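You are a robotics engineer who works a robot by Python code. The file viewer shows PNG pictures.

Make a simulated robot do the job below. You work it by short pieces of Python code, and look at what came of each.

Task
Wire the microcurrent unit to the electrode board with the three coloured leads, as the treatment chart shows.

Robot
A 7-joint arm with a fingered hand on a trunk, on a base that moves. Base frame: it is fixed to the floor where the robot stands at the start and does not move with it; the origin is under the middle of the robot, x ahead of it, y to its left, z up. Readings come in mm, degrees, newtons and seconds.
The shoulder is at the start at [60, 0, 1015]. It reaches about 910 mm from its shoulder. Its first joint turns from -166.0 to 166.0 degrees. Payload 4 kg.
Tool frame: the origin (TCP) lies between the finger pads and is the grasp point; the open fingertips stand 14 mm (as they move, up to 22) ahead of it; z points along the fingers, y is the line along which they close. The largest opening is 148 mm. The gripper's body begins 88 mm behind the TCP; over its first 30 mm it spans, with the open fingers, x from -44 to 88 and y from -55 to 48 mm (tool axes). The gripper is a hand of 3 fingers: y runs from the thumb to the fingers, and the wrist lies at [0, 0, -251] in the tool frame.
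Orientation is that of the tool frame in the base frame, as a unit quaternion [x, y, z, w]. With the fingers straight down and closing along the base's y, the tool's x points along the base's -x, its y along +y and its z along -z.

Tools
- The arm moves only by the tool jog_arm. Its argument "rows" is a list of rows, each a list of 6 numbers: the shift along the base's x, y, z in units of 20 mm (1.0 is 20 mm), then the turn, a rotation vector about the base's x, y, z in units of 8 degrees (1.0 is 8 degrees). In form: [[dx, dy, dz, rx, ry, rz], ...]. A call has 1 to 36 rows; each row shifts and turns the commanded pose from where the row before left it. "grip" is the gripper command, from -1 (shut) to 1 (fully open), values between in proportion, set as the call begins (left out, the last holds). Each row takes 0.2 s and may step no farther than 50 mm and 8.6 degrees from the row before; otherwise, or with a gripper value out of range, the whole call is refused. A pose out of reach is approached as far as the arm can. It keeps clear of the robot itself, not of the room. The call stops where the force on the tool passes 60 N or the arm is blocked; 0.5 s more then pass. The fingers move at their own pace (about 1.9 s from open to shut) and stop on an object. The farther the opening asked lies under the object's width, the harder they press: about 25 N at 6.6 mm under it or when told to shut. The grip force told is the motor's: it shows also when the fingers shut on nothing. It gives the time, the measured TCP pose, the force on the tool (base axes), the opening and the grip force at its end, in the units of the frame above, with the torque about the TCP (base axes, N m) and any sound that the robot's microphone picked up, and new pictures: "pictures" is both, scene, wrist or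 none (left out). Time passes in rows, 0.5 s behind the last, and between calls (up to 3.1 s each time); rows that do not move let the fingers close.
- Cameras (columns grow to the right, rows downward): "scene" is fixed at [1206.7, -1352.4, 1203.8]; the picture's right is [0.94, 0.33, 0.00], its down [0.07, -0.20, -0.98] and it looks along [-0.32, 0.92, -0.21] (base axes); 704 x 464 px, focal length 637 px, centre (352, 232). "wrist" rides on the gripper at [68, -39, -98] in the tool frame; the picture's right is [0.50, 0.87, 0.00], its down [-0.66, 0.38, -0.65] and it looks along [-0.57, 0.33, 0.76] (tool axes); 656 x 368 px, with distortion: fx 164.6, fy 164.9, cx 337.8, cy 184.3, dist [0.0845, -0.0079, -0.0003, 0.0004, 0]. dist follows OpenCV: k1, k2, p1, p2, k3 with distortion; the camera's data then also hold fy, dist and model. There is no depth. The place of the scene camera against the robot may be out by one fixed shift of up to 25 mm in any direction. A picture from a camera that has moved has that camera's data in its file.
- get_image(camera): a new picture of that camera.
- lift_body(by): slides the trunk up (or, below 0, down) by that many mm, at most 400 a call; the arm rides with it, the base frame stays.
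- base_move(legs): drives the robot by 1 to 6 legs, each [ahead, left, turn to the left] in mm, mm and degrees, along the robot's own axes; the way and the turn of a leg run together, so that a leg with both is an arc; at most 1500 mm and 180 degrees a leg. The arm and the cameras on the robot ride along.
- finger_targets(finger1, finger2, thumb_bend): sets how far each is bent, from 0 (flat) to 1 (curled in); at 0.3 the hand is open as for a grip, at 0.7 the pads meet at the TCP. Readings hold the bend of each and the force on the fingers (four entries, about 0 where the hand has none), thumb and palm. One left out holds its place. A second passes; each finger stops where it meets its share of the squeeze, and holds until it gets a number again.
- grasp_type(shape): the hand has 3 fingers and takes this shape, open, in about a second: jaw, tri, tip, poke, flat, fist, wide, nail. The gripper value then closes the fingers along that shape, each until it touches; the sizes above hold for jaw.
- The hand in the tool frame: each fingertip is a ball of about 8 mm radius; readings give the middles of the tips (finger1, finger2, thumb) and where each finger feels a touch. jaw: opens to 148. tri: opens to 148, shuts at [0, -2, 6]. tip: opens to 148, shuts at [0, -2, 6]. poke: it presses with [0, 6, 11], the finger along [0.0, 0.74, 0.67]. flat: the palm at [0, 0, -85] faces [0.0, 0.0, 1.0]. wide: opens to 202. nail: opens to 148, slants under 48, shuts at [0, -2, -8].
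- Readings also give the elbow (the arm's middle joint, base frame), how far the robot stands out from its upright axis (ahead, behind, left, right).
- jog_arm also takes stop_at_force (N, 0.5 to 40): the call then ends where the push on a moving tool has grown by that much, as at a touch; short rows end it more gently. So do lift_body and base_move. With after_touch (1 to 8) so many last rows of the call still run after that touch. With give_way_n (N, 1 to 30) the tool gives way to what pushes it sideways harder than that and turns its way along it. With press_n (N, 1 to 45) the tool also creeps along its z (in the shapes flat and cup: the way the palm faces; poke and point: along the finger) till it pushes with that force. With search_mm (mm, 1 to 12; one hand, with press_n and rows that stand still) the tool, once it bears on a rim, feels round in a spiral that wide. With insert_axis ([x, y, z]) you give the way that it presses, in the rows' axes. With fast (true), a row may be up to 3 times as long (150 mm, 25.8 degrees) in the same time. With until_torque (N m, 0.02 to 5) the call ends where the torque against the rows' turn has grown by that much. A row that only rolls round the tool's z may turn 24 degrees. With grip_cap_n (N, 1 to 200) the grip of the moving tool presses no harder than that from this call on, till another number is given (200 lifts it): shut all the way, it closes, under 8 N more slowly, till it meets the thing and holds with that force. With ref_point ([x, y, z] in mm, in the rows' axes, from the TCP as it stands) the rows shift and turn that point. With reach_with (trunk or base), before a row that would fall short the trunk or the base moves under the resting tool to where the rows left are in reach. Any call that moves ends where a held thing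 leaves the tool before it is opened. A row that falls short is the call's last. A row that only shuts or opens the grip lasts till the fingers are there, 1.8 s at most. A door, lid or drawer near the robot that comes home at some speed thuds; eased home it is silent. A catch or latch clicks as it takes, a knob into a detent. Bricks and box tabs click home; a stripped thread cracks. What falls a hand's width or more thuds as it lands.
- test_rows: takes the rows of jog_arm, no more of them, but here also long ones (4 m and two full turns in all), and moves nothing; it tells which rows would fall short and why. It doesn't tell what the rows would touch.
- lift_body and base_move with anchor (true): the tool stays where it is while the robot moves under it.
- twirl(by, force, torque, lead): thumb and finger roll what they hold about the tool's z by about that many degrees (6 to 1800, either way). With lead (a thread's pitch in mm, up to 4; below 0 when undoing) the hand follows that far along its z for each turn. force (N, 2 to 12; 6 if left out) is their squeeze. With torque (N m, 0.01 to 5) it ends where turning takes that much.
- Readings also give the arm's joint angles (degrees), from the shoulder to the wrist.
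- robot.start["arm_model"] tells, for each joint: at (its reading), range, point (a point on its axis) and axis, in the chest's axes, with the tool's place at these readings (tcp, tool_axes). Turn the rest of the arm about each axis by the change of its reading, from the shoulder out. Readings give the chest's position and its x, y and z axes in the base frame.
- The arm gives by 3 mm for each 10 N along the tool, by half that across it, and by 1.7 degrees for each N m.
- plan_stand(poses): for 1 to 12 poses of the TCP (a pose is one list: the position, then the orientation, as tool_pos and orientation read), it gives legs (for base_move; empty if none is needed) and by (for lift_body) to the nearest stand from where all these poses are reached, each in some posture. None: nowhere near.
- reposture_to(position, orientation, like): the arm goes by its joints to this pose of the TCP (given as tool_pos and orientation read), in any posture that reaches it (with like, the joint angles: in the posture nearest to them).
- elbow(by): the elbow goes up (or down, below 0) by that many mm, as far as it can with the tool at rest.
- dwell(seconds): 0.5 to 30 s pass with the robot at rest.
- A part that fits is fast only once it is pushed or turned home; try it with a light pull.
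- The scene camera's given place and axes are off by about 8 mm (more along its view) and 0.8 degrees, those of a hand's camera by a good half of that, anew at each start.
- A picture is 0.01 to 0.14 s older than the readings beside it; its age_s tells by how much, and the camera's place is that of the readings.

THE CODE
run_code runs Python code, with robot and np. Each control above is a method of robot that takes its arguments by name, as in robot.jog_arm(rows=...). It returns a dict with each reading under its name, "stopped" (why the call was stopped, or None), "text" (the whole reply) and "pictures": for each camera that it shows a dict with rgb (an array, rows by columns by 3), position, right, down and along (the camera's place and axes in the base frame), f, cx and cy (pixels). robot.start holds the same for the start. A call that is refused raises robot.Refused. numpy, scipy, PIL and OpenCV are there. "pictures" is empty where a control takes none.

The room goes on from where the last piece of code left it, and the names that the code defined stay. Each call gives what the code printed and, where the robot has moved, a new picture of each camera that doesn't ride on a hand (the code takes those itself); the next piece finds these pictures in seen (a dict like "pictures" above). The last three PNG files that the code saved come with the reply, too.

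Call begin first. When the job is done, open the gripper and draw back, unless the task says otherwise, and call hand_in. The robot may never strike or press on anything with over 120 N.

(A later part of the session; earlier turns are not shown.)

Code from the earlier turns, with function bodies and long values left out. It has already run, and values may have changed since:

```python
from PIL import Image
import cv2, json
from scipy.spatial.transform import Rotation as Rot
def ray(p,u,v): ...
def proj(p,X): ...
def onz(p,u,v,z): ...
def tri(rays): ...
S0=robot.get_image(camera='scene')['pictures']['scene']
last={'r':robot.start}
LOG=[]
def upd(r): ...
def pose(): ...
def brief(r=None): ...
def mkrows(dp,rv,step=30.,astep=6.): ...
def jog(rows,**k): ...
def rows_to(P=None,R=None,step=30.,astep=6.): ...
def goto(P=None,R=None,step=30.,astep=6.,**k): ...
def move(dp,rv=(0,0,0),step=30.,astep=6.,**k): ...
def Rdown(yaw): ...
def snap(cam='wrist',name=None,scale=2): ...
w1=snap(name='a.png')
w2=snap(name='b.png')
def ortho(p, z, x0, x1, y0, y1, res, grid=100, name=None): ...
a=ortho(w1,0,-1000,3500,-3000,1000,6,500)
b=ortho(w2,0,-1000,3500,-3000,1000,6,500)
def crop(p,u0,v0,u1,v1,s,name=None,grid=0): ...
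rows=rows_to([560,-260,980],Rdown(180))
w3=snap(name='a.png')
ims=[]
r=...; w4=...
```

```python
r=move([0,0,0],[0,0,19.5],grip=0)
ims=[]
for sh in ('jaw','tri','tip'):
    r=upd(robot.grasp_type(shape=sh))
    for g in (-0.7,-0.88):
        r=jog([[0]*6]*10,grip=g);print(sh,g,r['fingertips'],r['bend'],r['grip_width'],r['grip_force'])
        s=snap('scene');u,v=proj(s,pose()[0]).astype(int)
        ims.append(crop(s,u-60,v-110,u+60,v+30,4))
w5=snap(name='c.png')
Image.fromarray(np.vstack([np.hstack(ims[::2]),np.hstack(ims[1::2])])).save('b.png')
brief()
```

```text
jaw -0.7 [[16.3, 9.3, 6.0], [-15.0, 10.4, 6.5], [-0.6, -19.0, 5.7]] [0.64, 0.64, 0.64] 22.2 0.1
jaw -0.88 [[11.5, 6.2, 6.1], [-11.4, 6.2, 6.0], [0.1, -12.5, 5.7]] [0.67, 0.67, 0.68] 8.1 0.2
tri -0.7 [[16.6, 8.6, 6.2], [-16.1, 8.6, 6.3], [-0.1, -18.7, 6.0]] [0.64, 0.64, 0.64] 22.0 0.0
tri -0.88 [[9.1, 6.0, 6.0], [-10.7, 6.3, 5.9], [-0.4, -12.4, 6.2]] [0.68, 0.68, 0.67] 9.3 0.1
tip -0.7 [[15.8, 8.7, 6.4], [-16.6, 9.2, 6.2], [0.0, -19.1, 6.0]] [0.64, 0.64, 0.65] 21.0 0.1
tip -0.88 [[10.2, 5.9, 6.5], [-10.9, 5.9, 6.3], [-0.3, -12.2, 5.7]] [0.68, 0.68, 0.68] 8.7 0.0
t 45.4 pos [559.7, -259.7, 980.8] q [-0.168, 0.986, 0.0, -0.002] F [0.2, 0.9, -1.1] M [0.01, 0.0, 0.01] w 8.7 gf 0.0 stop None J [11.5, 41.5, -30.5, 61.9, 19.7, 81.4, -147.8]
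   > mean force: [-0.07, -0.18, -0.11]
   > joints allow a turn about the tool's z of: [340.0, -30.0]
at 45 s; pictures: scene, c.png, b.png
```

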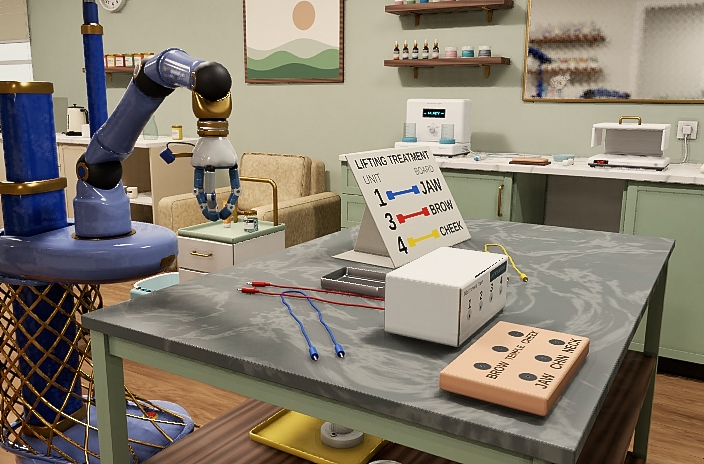

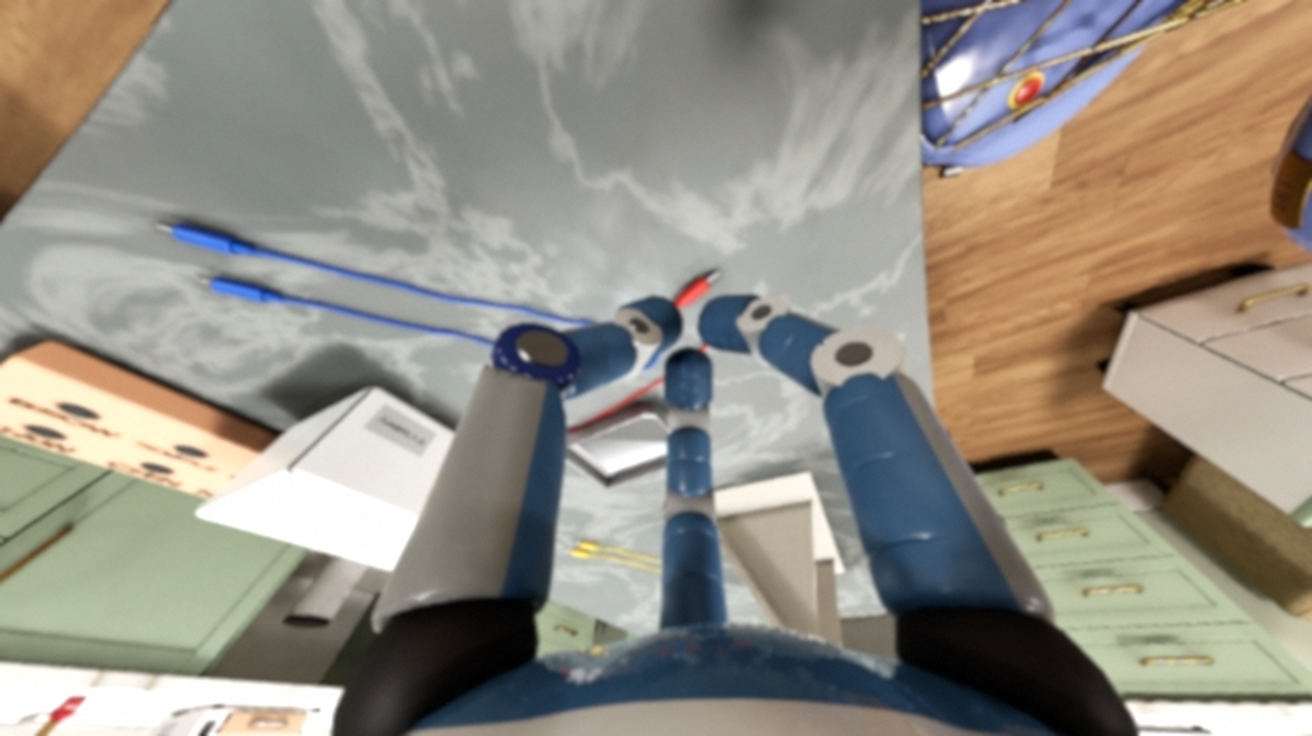

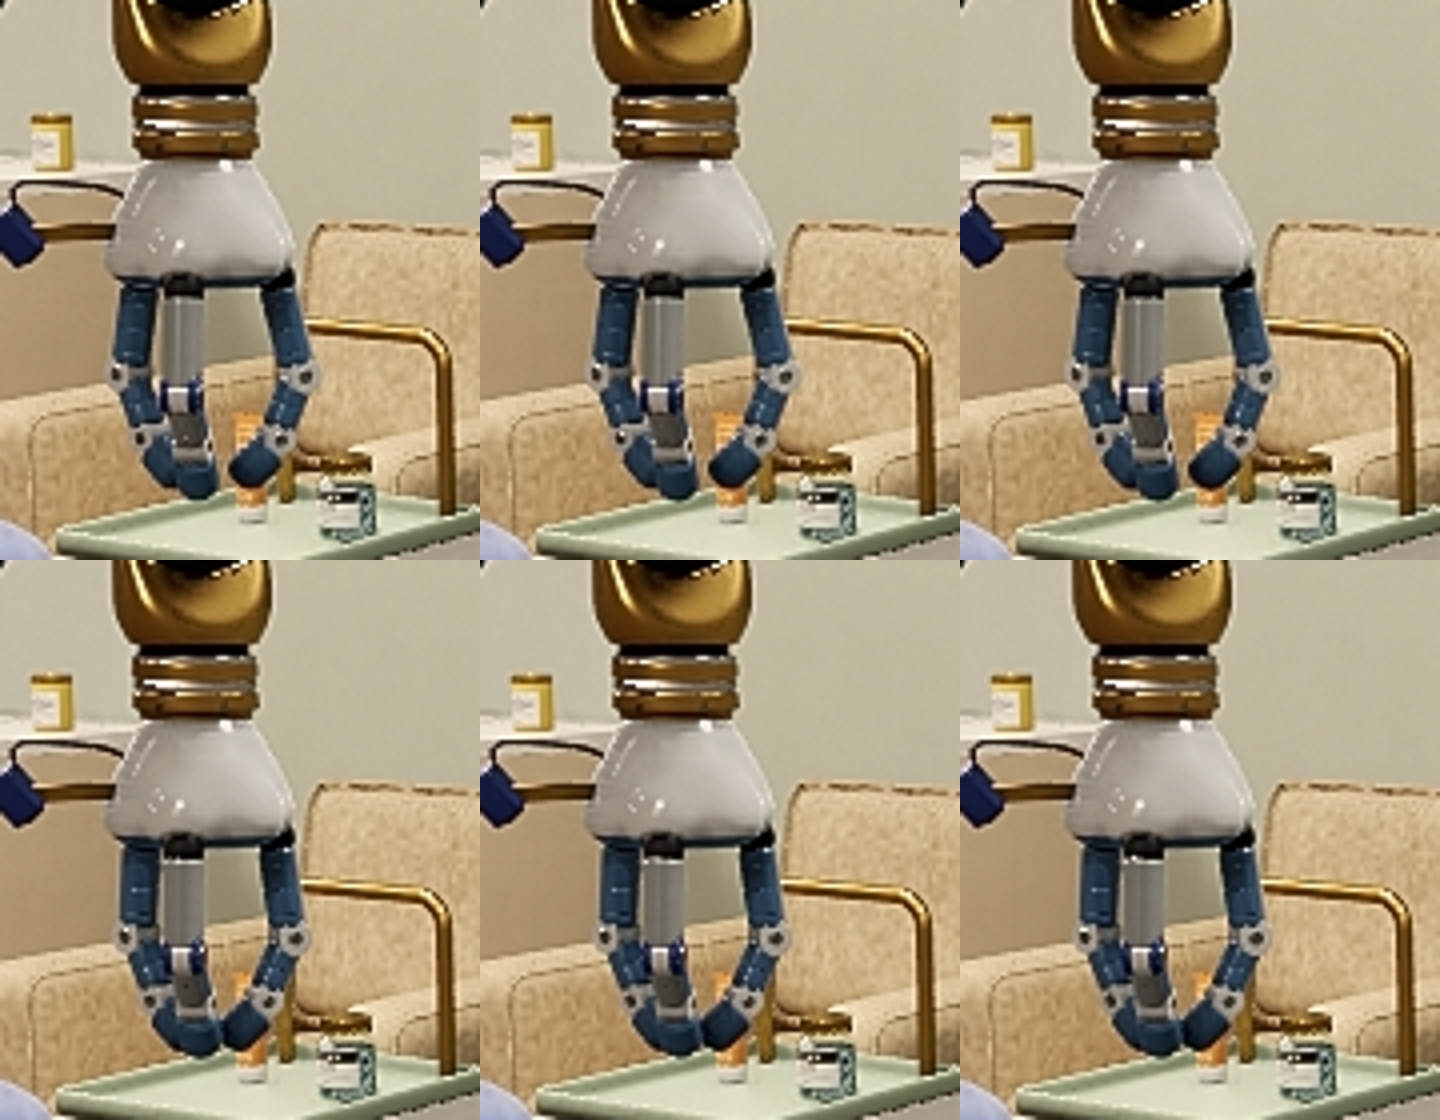

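```python
r=upd(robot.grasp_type(shape='jaw'))
r=goto([520,-300,840],Rdown(180),grip=-0.7);brief()
r=move([0,0,-50],step=2,stop_at_force=2);brief();print(r['fingertips'],r['finger forces'])
r=upd(robot.dwell(seconds=0.5));brief()
r=move([0,0,40]);
r=upd(robot.grasp_type(shape='wide'))
r=goto([575,-185,830],Rdown(180));brief()
w6=snap(name='a.png')
u,v=proj(w6,[590,-170,800]).astype(int)
crop(w6,u-70,v-60,u+70,v+60,8,'b.png',10);
```

```text
t 48.1 pos [521.1, -300.1, 838.1] q [-0.002, 1.0, -0.002, 0.002] F [-0.4, -0.4, -0.7] M [-0.05, 0.0, 0.04] w 50.3 gf 0.1 stop None J [12.5, 47.9, -33.7, 79.6, 28.1, 60.7, -141.3]
   > joints allow a turn about the tool's z of: [330.0, -80.0]
t 51.4 pos [520.2, -300.1, 814.9] q [-0.003, 1.0, -0.002, 0.001] F [0.6, 0.1, 1.5] M [0.01, 0.02, -0.01] w 23.6 gf 0.0 stop stopped in row 14: the force on the tool changed by as much as was asked; the commanded pose now lies on the row's line, as far along as the tool got J [13.2, 49.5, -32.4, 80.7, 28.6, 57.8, -141.9]
   > touch: [[15.1, 8.5, 15.6], [-14.3, 10.7, 15.1], -]
   > joints allow a turn about the tool's z of: [330.0, -80.0]
   > stopped in row 14: the force on the tool changed by as much as was asked; the commanded pose now lies on the row's line, as far along as the tool got
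[[16.8, 10.9, 6.0], [-16.0, 10.6, 6.0], [0.4, -18.7, 4.9]] [0.6, 0.4, 0.0, 0.1, 0.1, 0.1]
t 51.9 pos [520.2, -299.9, 815.2] q [-0.003, 1.0, -0.002, 0.001] F [0.8, -0.7, 1.4] M [0.03, 0.04, 0.0] w 22.9 gf 0.1 stop None J [13.2, 49.5, -32.4, 80.6, 28.6, 57.9, -141.9]
   > mean force: [0.14, 0.17, 1.51]
   > touch: [[14.9, 8.7, 14.3], -, -]
t 55.2 pos [573.1, -184.5, 830.8] q [0.003, 1.0, 0.0, 0.0] F [1.0, 1.0, -0.3] M [-0.02, 0.0, 0.01] w 202.3 gf 0.1 stop None J [0.0, 47.4, -31.8, 81.0, 26.8, 59.2, -127.0]
   > joints allow a turn about the tool's z of: [320.0, -90.0]
at 55 s; pictures: scene, a.png, b.png
```

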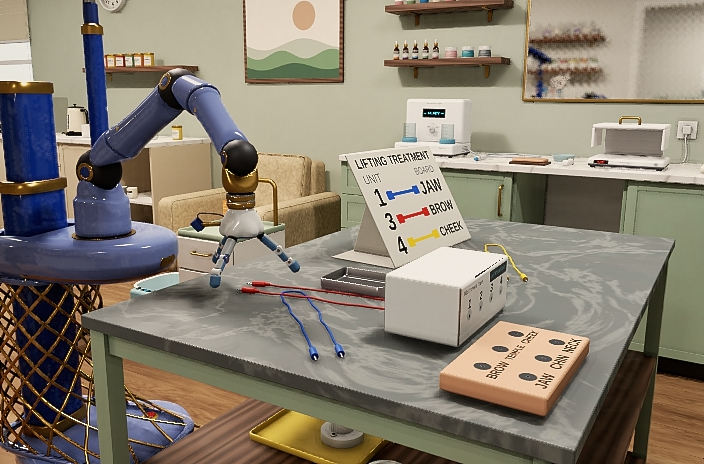

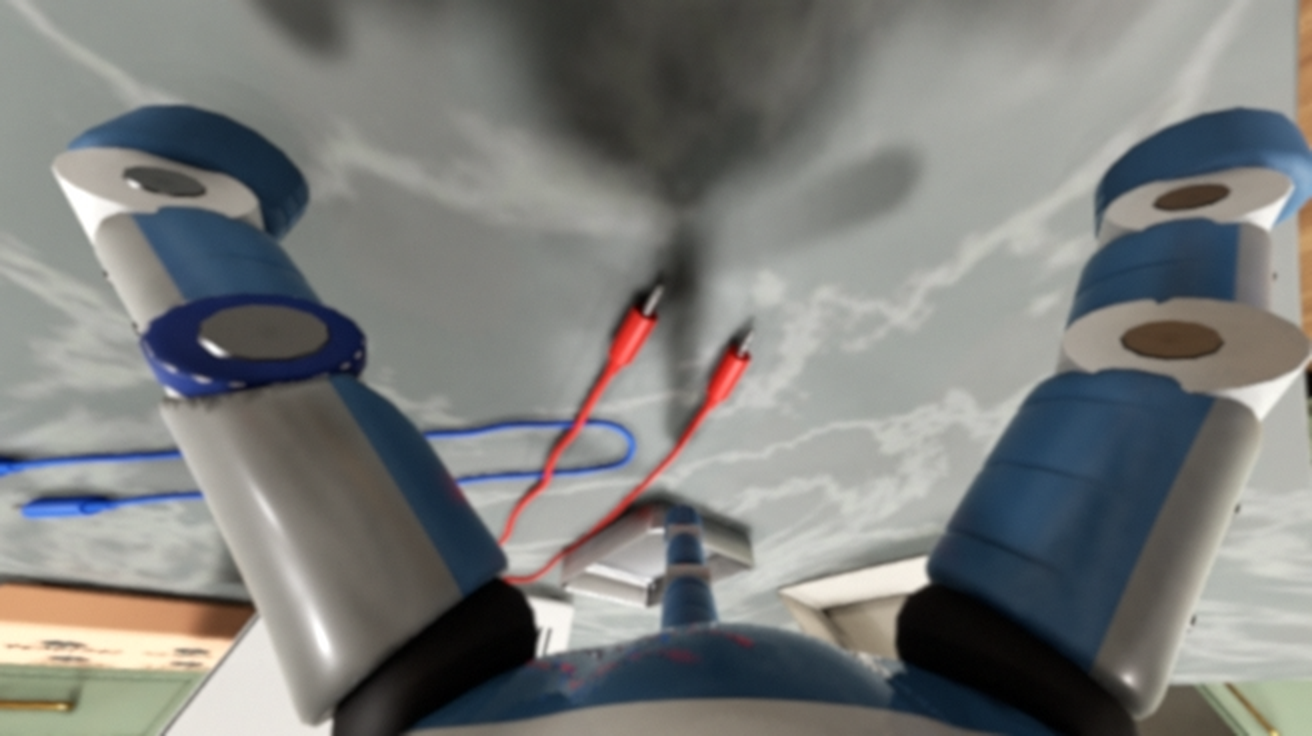

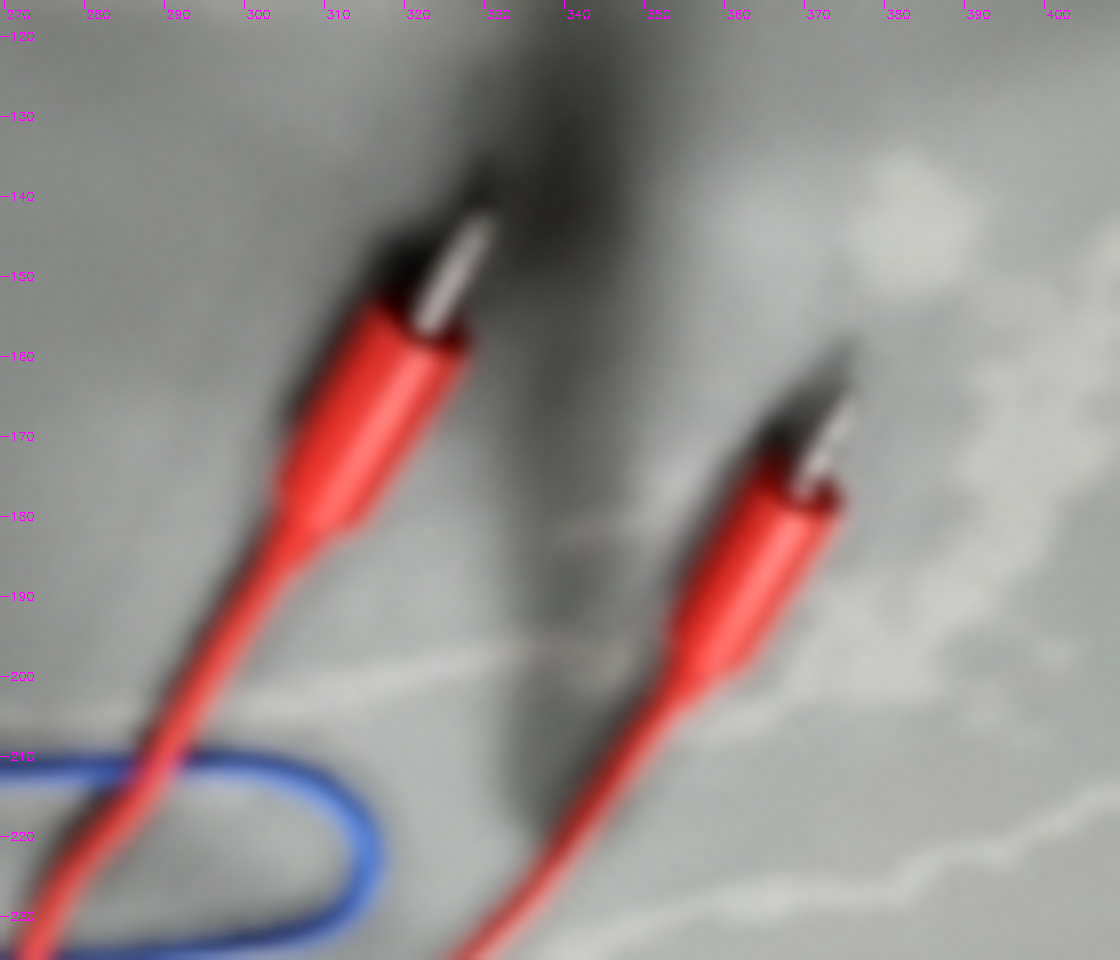

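```python
TZ=801.
cal=[w3,w6]
for P,yaw in [([590,-200,840],235),([590,-200,880],205),([590,-200,835],150),([590,-200,900],120),([600,-200,835],90),([590,-210,860],50),([600,-200,835],10),([600,-200,910],-20),([600,-200,835],-60),([590,-200,870],-95)]:
    r=goto(P,Rdown(yaw))
    if r['stopped']: brief();break
    r=upd(robot.dwell(seconds=0.5))
    cal.append(snap())
brief()
ims=[ortho(c,TZ,450,750,-350,-50,0.75,50) for c in cal]
Image.fromarray(np.vstack([np.hstack(ims[i:i+4]) for i in (0,4,8)])).save('a.png')
for c in cal[:4]:
    Ri=c['R'].inv();print(Ri.apply(c['position']-c['P']),Ri.apply(c['along']),Ri.apply(c['right']))
```

```text
t 78.2 pos [589.2, -198.9, 868.2] q [-0.676, 0.737, 0.0, 0.004] F [-0.5, -0.5, -0.1] M [-0.02, -0.02, 0.01] w 202.3 gf 0.2 stop None J [-12.9, 62.9, -69.1, 72.9, 58.0, 80.2, 132.8]
   > mean force: [0.23, -0.15, 0.46]
[ 67.58 -37.93 -95.15] [-0.57  0.33  0.75] [0.5  0.87 0.  ]
[ 68.07 -38.21 -96.7 ] [-0.56  0.33  0.76] [ 0.5   0.87 -0.  ]
[ 67.25 -39.29 -95.1 ] [-0.57  0.33  0.76] [0.5  0.87 0.  ]
[ 66.26 -39.65 -97.61] [-0.57  0.33  0.76] [ 0.5   0.86 -0.  ]
at 78 s; pictures: scene, a.png
```

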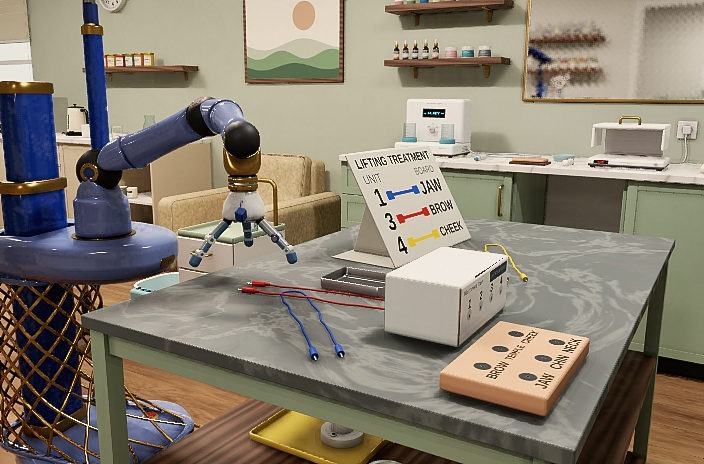

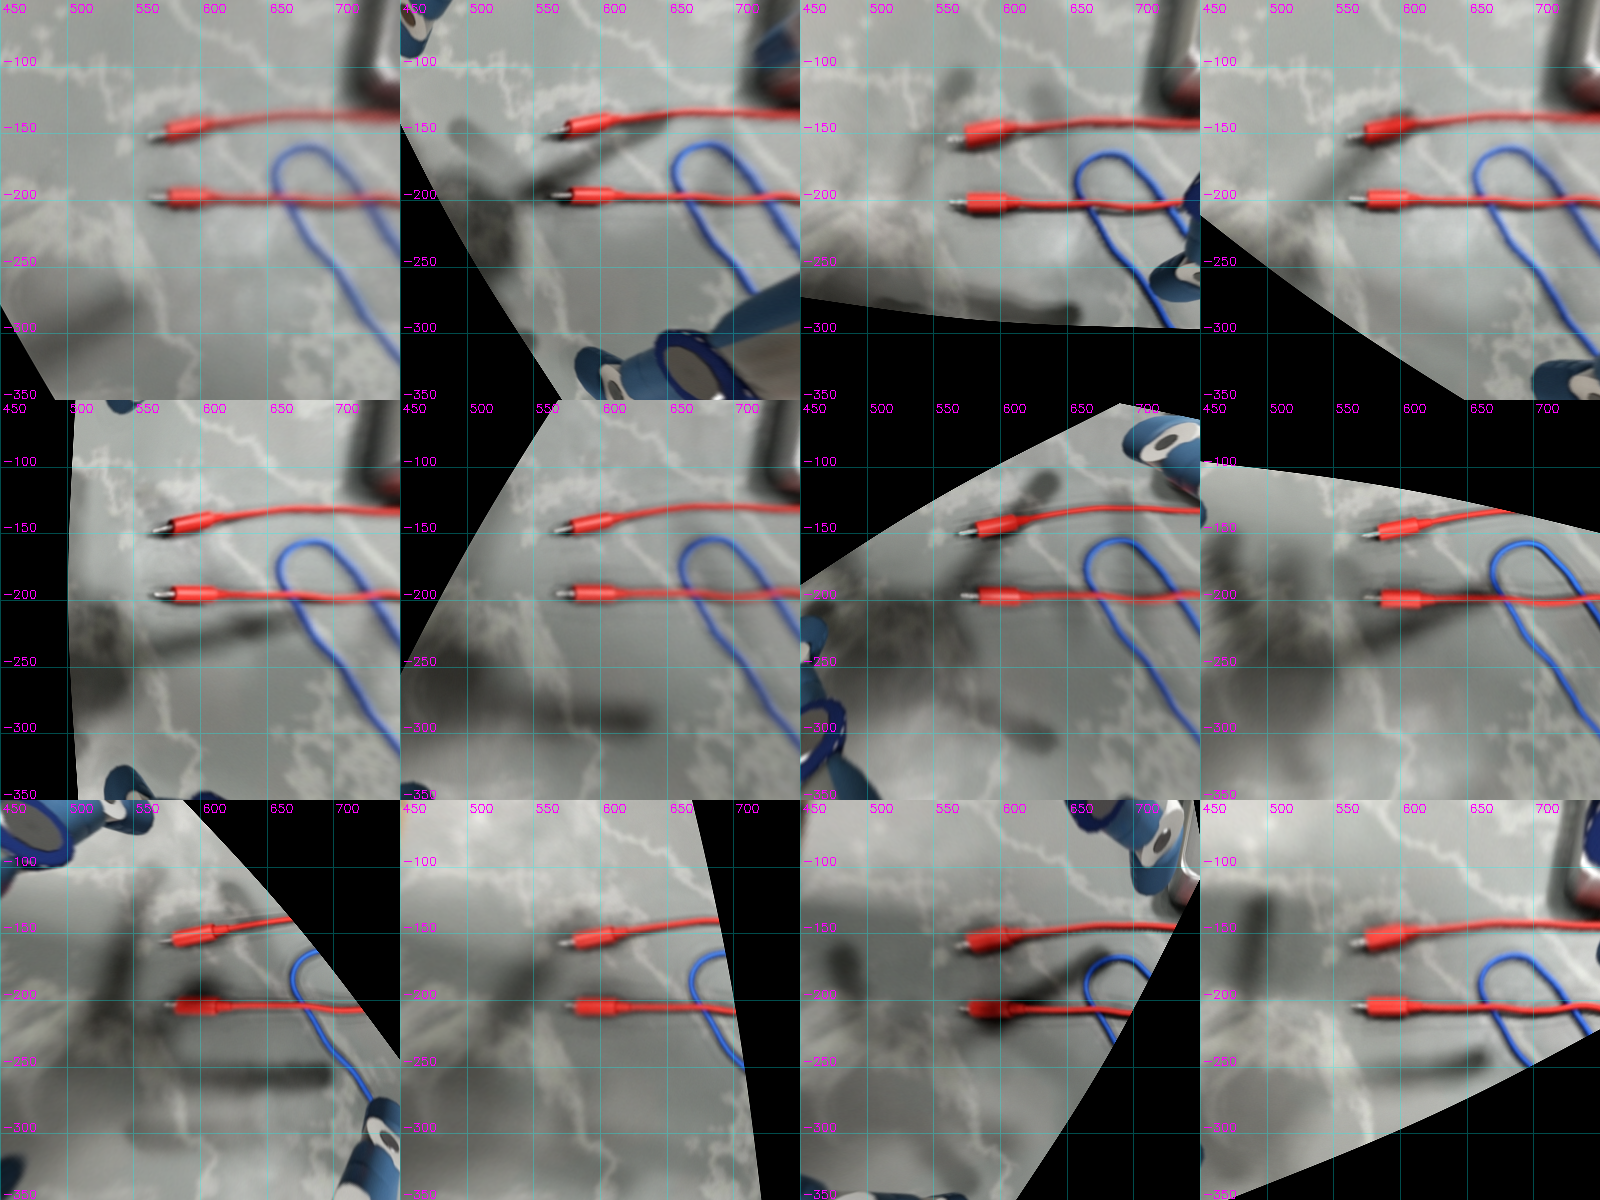

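```python
from scipy.optimize import least_squares
def camR(p): return Rot.from_matrix(np.stack([p['right'],p['down'],p['along']],1))
wr=[p for p in LOG if p['cam']=='wrist']
c0=np.mean([p['R'].inv().apply(p['position']-p['P']) for p in wr],0)
Rc0=Rot.concatenate([p['R'].inv()*camR(p) for p in wr]).mean()
print(c0,np.std([p['R'].inv().apply(p['position']-p['P']) for p in wr],0),np.std([(Rc0.inv()*p['R'].inv()*camR(p)).as_rotvec(degrees=True) for p in wr],0))
def toolpose(p):
    Rt=Rot.concatenate([p['R'],camR(p)*Rc0.inv()]).mean()
    return 0.5*(p['P']+np.array(p['position'])-Rt.apply(c0)),Rt
def mkcam(P,R,ex,base):
    q=dict(base);M=(R*Rot.from_rotvec(ex[3:6],degrees=True)*Rc0).as_matrix()
    q['position']=P+R.apply(c0+ex[:3]);q['right'],q['down'],q['along']=M[:,0],M[:,1],M[:,2];return q
def rays(p,uv):
    uv=np.array(uv,float).reshape(-1,1,2)
    if 'dist' in p:
        K=np.array([[p['f'],0,p['cx']],[0,p['fy'],p['cy']],[0,0,1]])
        xy=cv2.undistortPointsIter(uv,K,np.array(p['dist'],float),None,None,(cv2.TERM_CRITERIA_COUNT|cv2.TERM_CRITERIA_EPS,100,1e-9))[:,0]
    else: xy=(uv[:,0]-[p['cx'],p['cy']])/p['f']
    return np.c_[xy,np.ones(len(xy))]
def prep(p,x0,x1,y0,y1,res):
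    im=ortho(p,TZ,x0,x1,y0,y1,res,0).astype(np.float32)
    g=np.log(im.mean(2)+5);sat=(im.max(2)-im.min(2))/(im.max(2)+1)
    m=((sat<0.2)&(im.mean(2)>60)).astype(np.uint8);m=cv2.erode(m,np.ones((9,9),np.uint8))
    h=cv2.GaussianBlur(g,(0,0),1.2)-cv2.GaussianBlur(g,(0,0),6)
    return h,m
def matches(views,x0,x1,y0,y1,res=1.0,T=18,S=16,th=0.85):
    H=[prep(p,x0,x1,y0,y1,res) for p in views];out=[]
    for i in range(len(views)):
        hi,mi=H[i]
        for j in range(i+1,len(views)):
            hj,mj=H[j];A=[];B=[]
            for v in range(T+S,hi.shape[0]-T-S,20):
                for u in range(T+S,hi.shape[1]-T-S,20):
                    if mi[v-T:v+T+1,u-T:u+T+1].min()==0 or mj[v-T:v+T+1,u-T:u+T+1].min()==0: continue
                    t=hi[v-T:v+T+1,u-T:u+T+1]
                    if t.std()<0.012: continue
                    c=cv2.matchTemplate(hj[v-T-S:v+T+S+1,u-T-S:u+T+S+1],t,cv2.TM_CCOEFF_NORMED)
                    b,a=np.unravel_index(c.argmax(),c.shape)
                    if c[b,a]<th or min(a,b)<1 or max(a,b)>2*S-1: continue
                    Hs=np.array([[c[b,a+1]+c[b,a-1]-2*c[b,a],(c[b+1,a+1]+c[b-1,a-1]-c[b+1,a-1]-c[b-1,a+1])/4],[0,c[b+1,a]+c[b-1,a]-2*c[b,a]]]);Hs[1,0]=Hs[0,1]
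                    if np.linalg.eigvalsh(-Hs)[0]<0.015: continue
                    d=-np.linalg.solve(Hs,[(c[b,a+1]-c[b,a-1])/2,(c[b+1,a]-c[b-1,a])/2])
                    A.append([x0+u*res,y1-v*res,TZ]);B.append([x0+(u+a-S+d[0])*res,y1-(v+b-S+d[1])*res,TZ])
            if len(A)>1: out.append((i,j,rays(views[i],proj(views[i],A)),rays(views[j],proj(views[j],B))))
    return out
M=matches(cal,400,850,-420,50)
print(len(M),sum(len(m[2]) for m in M))
TP=[toolpose(p) for p in cal]
def hit(q,n,z):
    d=n@np.stack([q['right'],q['down'],q['along']]);return q['position']+d*((z-q['position'][2])/d[:,2:3])
def res(x):
    cams=[mkcam(TP[i][0]+x[7+6*i:10+6*i],Rot.from_rotvec(x[10+6*i:13+6*i],degrees=True)*TP[i][1],x[:6],cal[i]) for i in range(len(cal))]
    o=[]
    for i,j,a,b in M:
        e=(hit(cams[i],a,TZ+x[6])-hit(cams[j],b,TZ+x[6]))[:,:2].ravel()/0.7
        o.append(np.sign(e)*np.sqrt(np.log1p(e*e)))
    o.append(x[:3]/4);o.append(x[3:6]/0.6);o.append([x[6]/0.5])
    o.append((x[7:].reshape(-1,6)/[.6,.6,.6,.15,.15,.15]).ravel())
    return np.concatenate(o)
s=least_squares(res,np.zeros(7+6*len(cal)));print(s.x[:7],np.sqrt(np.mean(s.fun**2)));print(s.x[7:].reshape(-1,6))
print('sd',np.sqrt(np.diag(np.linalg.inv(s.jac.T@s.jac)))[:7])
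EX=s.x[:6].copy()
def fix(p):
    P,R=toolpose(p);q=mkcam(P,R,EX,p);q['P'],q['R']=P,R;return q
ims=[ortho(fix(c),TZ+6,540,660,-230,-130,0.3,10) for c in cal]
Image.fromarray(np.vstack([np.hstack(ims[i:i+4]) for i in (0,4,8)])).save('a.png')
```

```text
[ 68.07 -39.19 -96.56] [0.93 0.7  0.78] [0.08 0.08 0.06]
55 1245
[-5.75 -2.67  0.05 -0.26 -0.43 -0.15  0.  ] 0.37365653230523044
[[-0.22  0.57  0.01  0.01  0.05 -0.03]
 [ 0.22 -0.56  0.08 -0.01  0.06  0.02]
 [-0.16  0.17  0.06 -0.04 -0.05 -0.06]
 [ 0.3  -0.14 -0.1   0.03  0.02  0.01]
 [-0.32  0.2  -0.71 -0.01  0.03  0.03]
 [-0.12  0.19 -1.13  0.01 -0.01  0.01]
 [-0.22 -0.3   0.64 -0.09 -0.03 -0.03]
 [ 0.26 -0.42  0.52 -0.01 -0.03  0.04]
 [ 0.16  0.26  0.05  0.   -0.09 -0.07]
 [-0.06 -0.35  0.01 -0.02  0.01  0.05]
 [ 0.08  0.53  0.33  0.18  0.06  0.07]
 [ 0.07 -0.15  0.24 -0.02  0.01 -0.01]]
sd [0.44 0.53 0.81 0.05 0.05 0.38 0.5 ]
at 78 s; pictures: a.png
```

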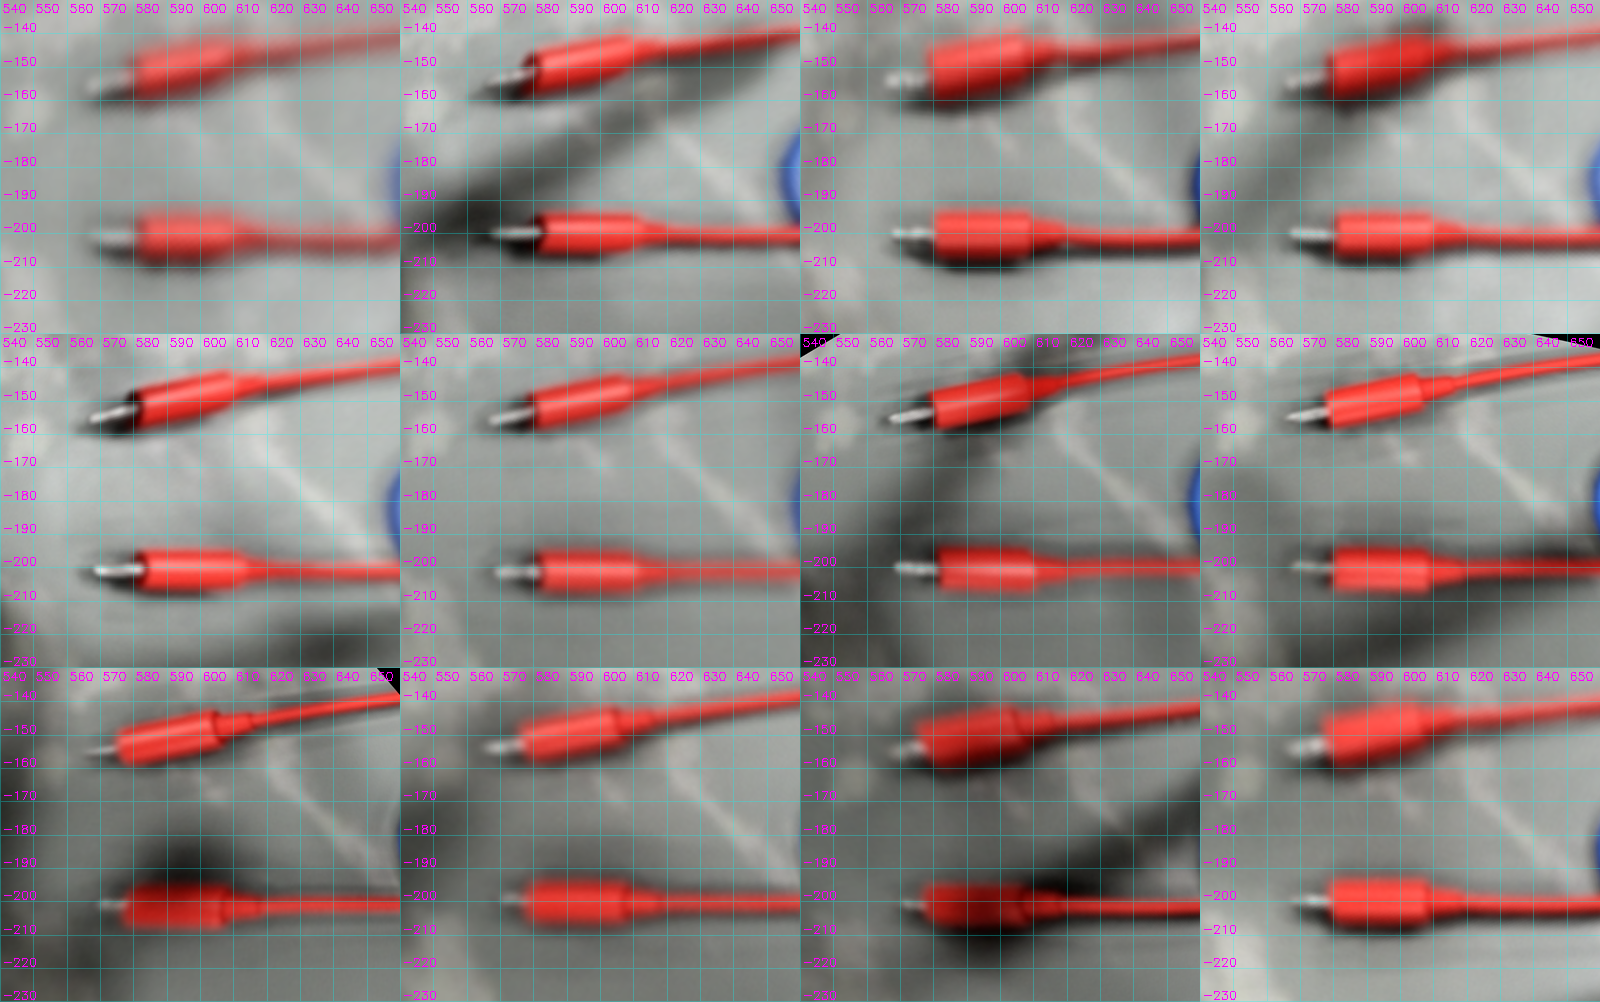

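```python
def W(name=None,scale=2):
    return fix(snap(name=name,scale=scale))
r=goto([500,-250,1100],Rdown(-95));brief()
wa=W('a.png')
r=goto([400,-450,1150],Rdown(0));r=goto(None,Rdown(50));brief()
wb=W('b.png')
r=goto([100,-520,1150],Rdown(60));brief()
wc=W('c.png')
```

```text
t 80.4 pos [500.0, -252.7, 1102.9] q [-0.676, 0.737, -0.002, 0.0] F [-0.1, -0.5, 0.1] M [-0.03, 0.02, -0.02] w 202.3 gf 0.0 stop None J [-5.1, 44.6, -78.9, 59.4, 45.4, 104.1, 129.5]
   > joints allow a turn about the tool's z of: [50.0, -320.0]
t 87.5 pos [410.3, -421.7, 1141.4] q [0.916, 0.402, 0.006, 0.002] F [0.5, -0.8, 0.8] M [0.0, 0.01, -0.01] w 202.3 gf 0.1 stop None J [50.7, 47.4, 1.0, 16.5, -0.2, 115.7, -7.5]
   > joints allow a turn about the tool's z of: [180.0, -170.0]
t 90.2 pos [99.5, -519.4, 1148.6] q [0.866, 0.5, -0.003, 0.0] F [0.2, -0.6, -0.3] M [-0.01, 0.03, 0.0] w 202.3 gf 0.1 stop None J [84.5, 34.6, -2.5, 38.6, 1.3, 106.7, -56.2]
   > joints allow a turn about the tool's z of: [240.0, -120.0]
at 90 s; pictures: scene, a.png, b.png, c.png
```

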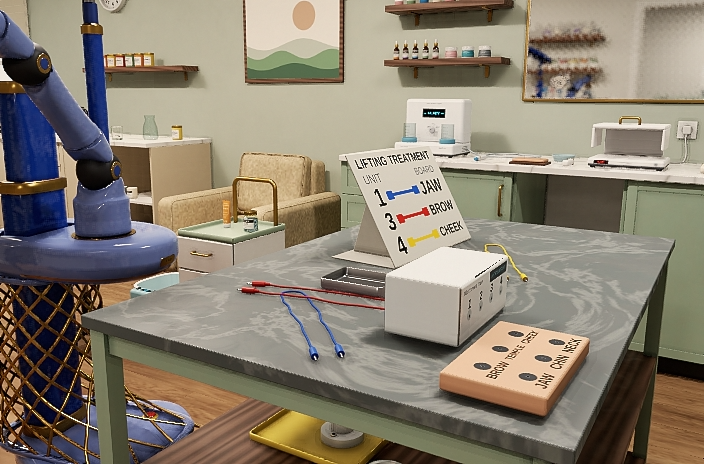

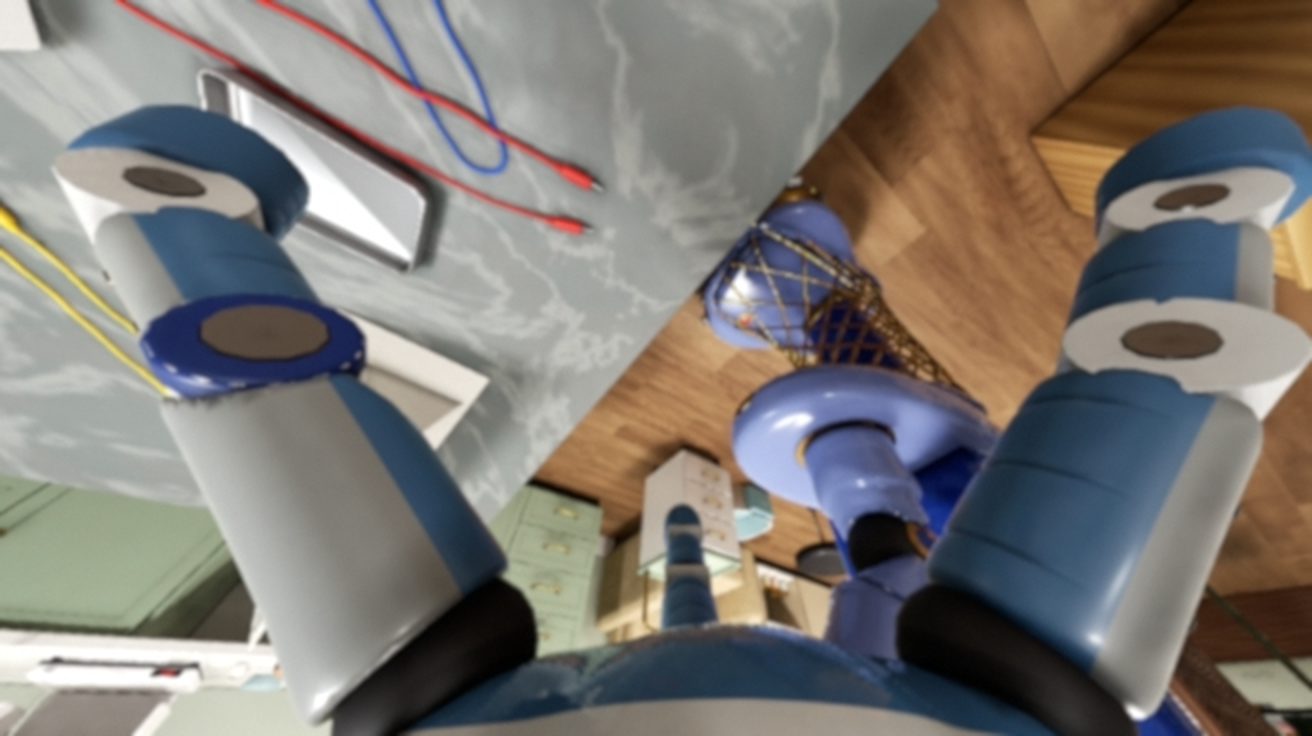

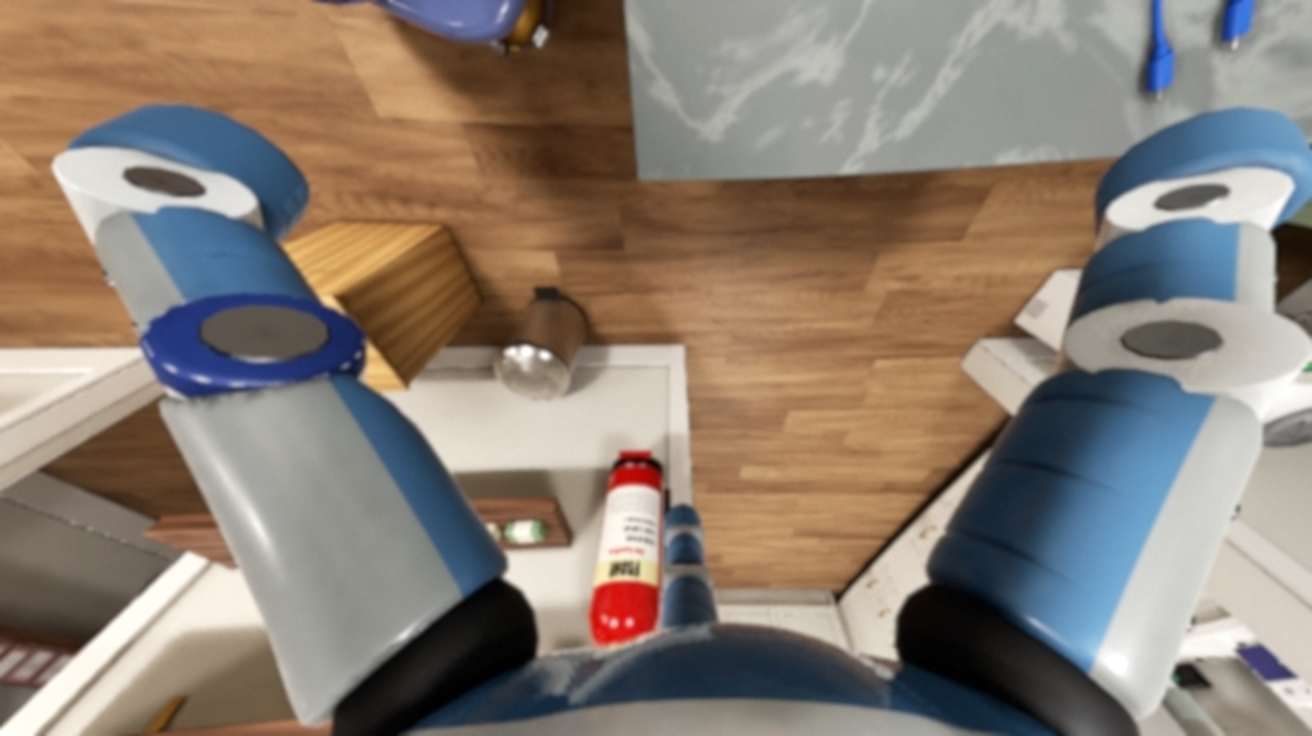

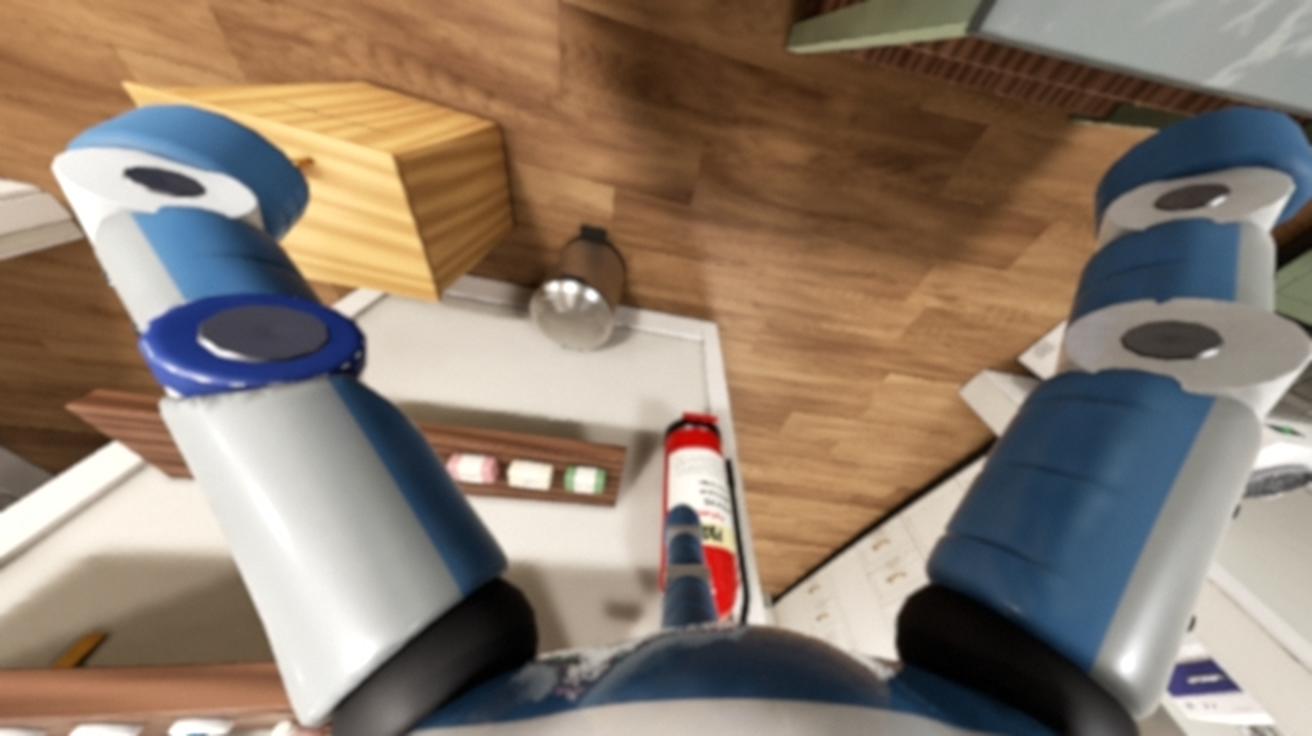

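```python
f1,f2=fix(w1),fix(w2)
c1=onz(wb,638/2,180/2,TZ);ce=onz(wb,1100/2,158/2,TZ);cf=onz(wb,624/2,2/2,TZ)
print(c1,ce,cf,np.degrees(np.arctan2(*(ce-c1)[1::-1])),np.degrees(np.arctan2(*(cf-c1)[1::-1])))
f4=fix(w4);c3=onz(f4,234/2,498/2,TZ);c4=onz(f4,1205/2,568/2,TZ);print(c3,c4,np.degrees(np.arctan2(*(c3-c1)[1::-1])),np.degrees(np.arctan2(*(c4-c1)[1::-1])))
TH=-11.8
RT=Rot.from_euler('z',TH,degrees=True);OT=np.array([c1[0],c1[1],0])
def toT(X): return RT.inv().apply(np.array(X,float)-OT)
def frT(X): return RT.apply(np.array(X,float))+OT
def T3(*obs):
    X,e=tri([ray(p,u/2,v/2) for p,u,v in obs]);return toT(X),np.round(e)
print('robot',toT([0,0,0]),'c3',toT(c3),'c4',toT(c4))
print('wall corner',T3((wb,685,345),(wc,717,323),(f2,685,345),(f1,482,260)))
print('ext label',T3((wb,622,568),(f2,648,525)))
print('ext bottom',T3((wb,635,452),(wc,700,414),(f2,655,434)))
print('shelf front corner',T3((wb,571,546),(wc,613,505),(f2,585,506)))
print('shelf back corner',T3((wb,555,498),(wc,627,447),(f2,590,461)))
print('bin lid',T3((wb,532,370),(wc,571,314),(f2,555,345)))
print('pedal',T3((wb,546,289),(wc,594,227),(f2,575,270)))
print('cab top',T3((wb,332,298),(wc,395,155),(f2,414,244)),T3((wb,405,388),(wc,438,301),(f2,443,341)))
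for n,(w,u,v) in dict(tower=(f1,665,443),tower2=(f1,635,446),door=(f1,620,445),door2=(f1,597,447),green=(f1,708,470),green2=(f1,880,497),trolley=(wa,683,448),trolley2=(wa,645,478),trolley3=(wa,718,461),gcab=(wa,603,505),gcab2=(wa,530,482),leg=(wc,790,52)).items():
    print(n,toT(onz(w,u/2,v/2,0)))
```

```text
[ 364.25 -429.65  801.  ] [ 847.6  -532.55  801.  ] [ 390.82 -304.43  801.  ] -12.018458572668026 78.01933007734954
[1232.98 -610.24  801.  ] [645.81 878.08 801.  ] -11.743527779871766 77.84930586411143
robot [-444.41  346.08    0.  ] c3 [887.31   0.87 801.  ] c4 [   8.19 1337.67  801.  ]
wall corner (array([  86.74, -851.21,  -12.8 ]), array([2., 6., 1., 7.]))
ext label (array([ -75.09, -667.69,  983.03]), array([1., 1.]))
ext bottom (array([ -72.06, -669.09,  708.63]), array([2., 2., 4.]))
shelf front corner (array([-245.7 , -856.91,  862.4 ]), array([1., 2., 3.]))
shelf back corner (array([-242.05, -640.95,  846.17]), array([1., 2., 0.]))
bin lid (array([-469.56, -694.93,  336.82]), array([4., 4., 3.]))
pedal (array([-457.11, -525.55,   47.44]), array([1., 1., 1.]))
cab top (array([-722.78, -299.96,  527.26]), array([3., 3., 4.])) (array([-738.4 , -601.63,  515.37]), array([5., 6., 2.]))
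tower [1493.17 -539.47    0.  ]
tower2 [1462.39 -744.22    0.  ]
door [1420.62 -836.09    0.  ]
door2 [1392.51 -992.71    0.  ]
green [1894.6  -344.46    0.  ]
green2 [2616.22  831.84    0.  ]
trolley [-905.86 1467.41    0.  ]
trolley2 [-906.78 1885.5     0.  ]
trolley3 [-1165.94  1440.86     0.  ]
gcab [-859.62 2371.62    0.  ]
gcab2 [-311.9  2373.53    0.  ]
leg [27.16  0.11  0.  ]
at 90 s; pictures: none, as the robot has not moved
```

```python
TH=-12.0
RT=Rot.from_euler('z',TH,degrees=True)
r=goto([280,-250,1130],Rdown(0));brief()
r=goto([300,0,1130],Rdown(-80));brief()
r=goto([260,150,1130],Rdown(-132));brief()
r=move([0,0,0],Rot.from_euler('z',TH,degrees=True).apply([20,0,0]));brief();print(r['stands out'],r['elbow'])
wd=W('a.png')
def orthoT(p,z,x0,x1,y0,y1,res,grid=100,name=None):
    q=dict(p);q['position']=toT(p['position'])
    for k in('right','down','along'): q[k]=RT.inv().apply(p[k])
    return ortho(q,z,x0,x1,y0,y1,res,grid,name)
orthoT(wd,0,-1800,2200,0,3000,4,500,'b.png');
```

```text
t 92.8 pos [280.3, -249.7, 1129.9] q [1.0, -0.002, 0.0, 0.002] F [-0.3, -0.5, 0.0] M [0.0, 0.0, -0.05] w 202.3 gf 0.1 stop None J [54.8, -4.9, 5.9, 96.2, 0.3, 88.3, 41.2]
   > joints allow a turn about the tool's z of: [130.0, -210.0]
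t 96.3 pos [300.2, -0.4, 1131.3] q [0.766, -0.643, 0.0, 0.0] F [-0.1, -0.2, 0.2] M [0.0, -0.03, -0.02] w 202.3 gf 0.0 stop None J [74.7, -35.7, 41.0, 109.9, 22.8, 97.9, 133.7]
   > joints allow a turn about the tool's z of: [70.0, 0.0]
t 98.4 pos [268.8, 115.5, 1127.9] q [-0.498, 0.867, -0.002, 0.001] F [-0.3, -0.5, -0.4] M [0.0, 0.0, 0.0] w 202.3 gf 0.0 stop None J [80.1, -58.6, 39.8, 110.4, 37.4, 115.5, 171.9]
   > out of reach, approached as far as the arm can: row 8 (row 8: joint 6, 7 at its end (1 is at the shoulder); short by 17.0 mm and 6.0 degrees)
   > joints allow a turn about the tool's z of: [0.0, -30.0]
t 99.6 pos [268.6, 115.6, 1128.4] q [-0.491, 0.854, 0.127, 0.115] F [-0.1, -0.4, 1.0] M [-0.01, 0.03, -0.01] w 202.3 gf 0.2 stop None J [77.8, -51.0, 34.9, 118.3, 45.6, 115.4, 170.3]
   > joints allow a turn about the tool's z of: [0.0, -20.0]
[376.0, 285.0, 324.0, 261.0] [27.6, 241.1, 1248.5]
at 100 s; pictures: scene, a.png, b.png
```

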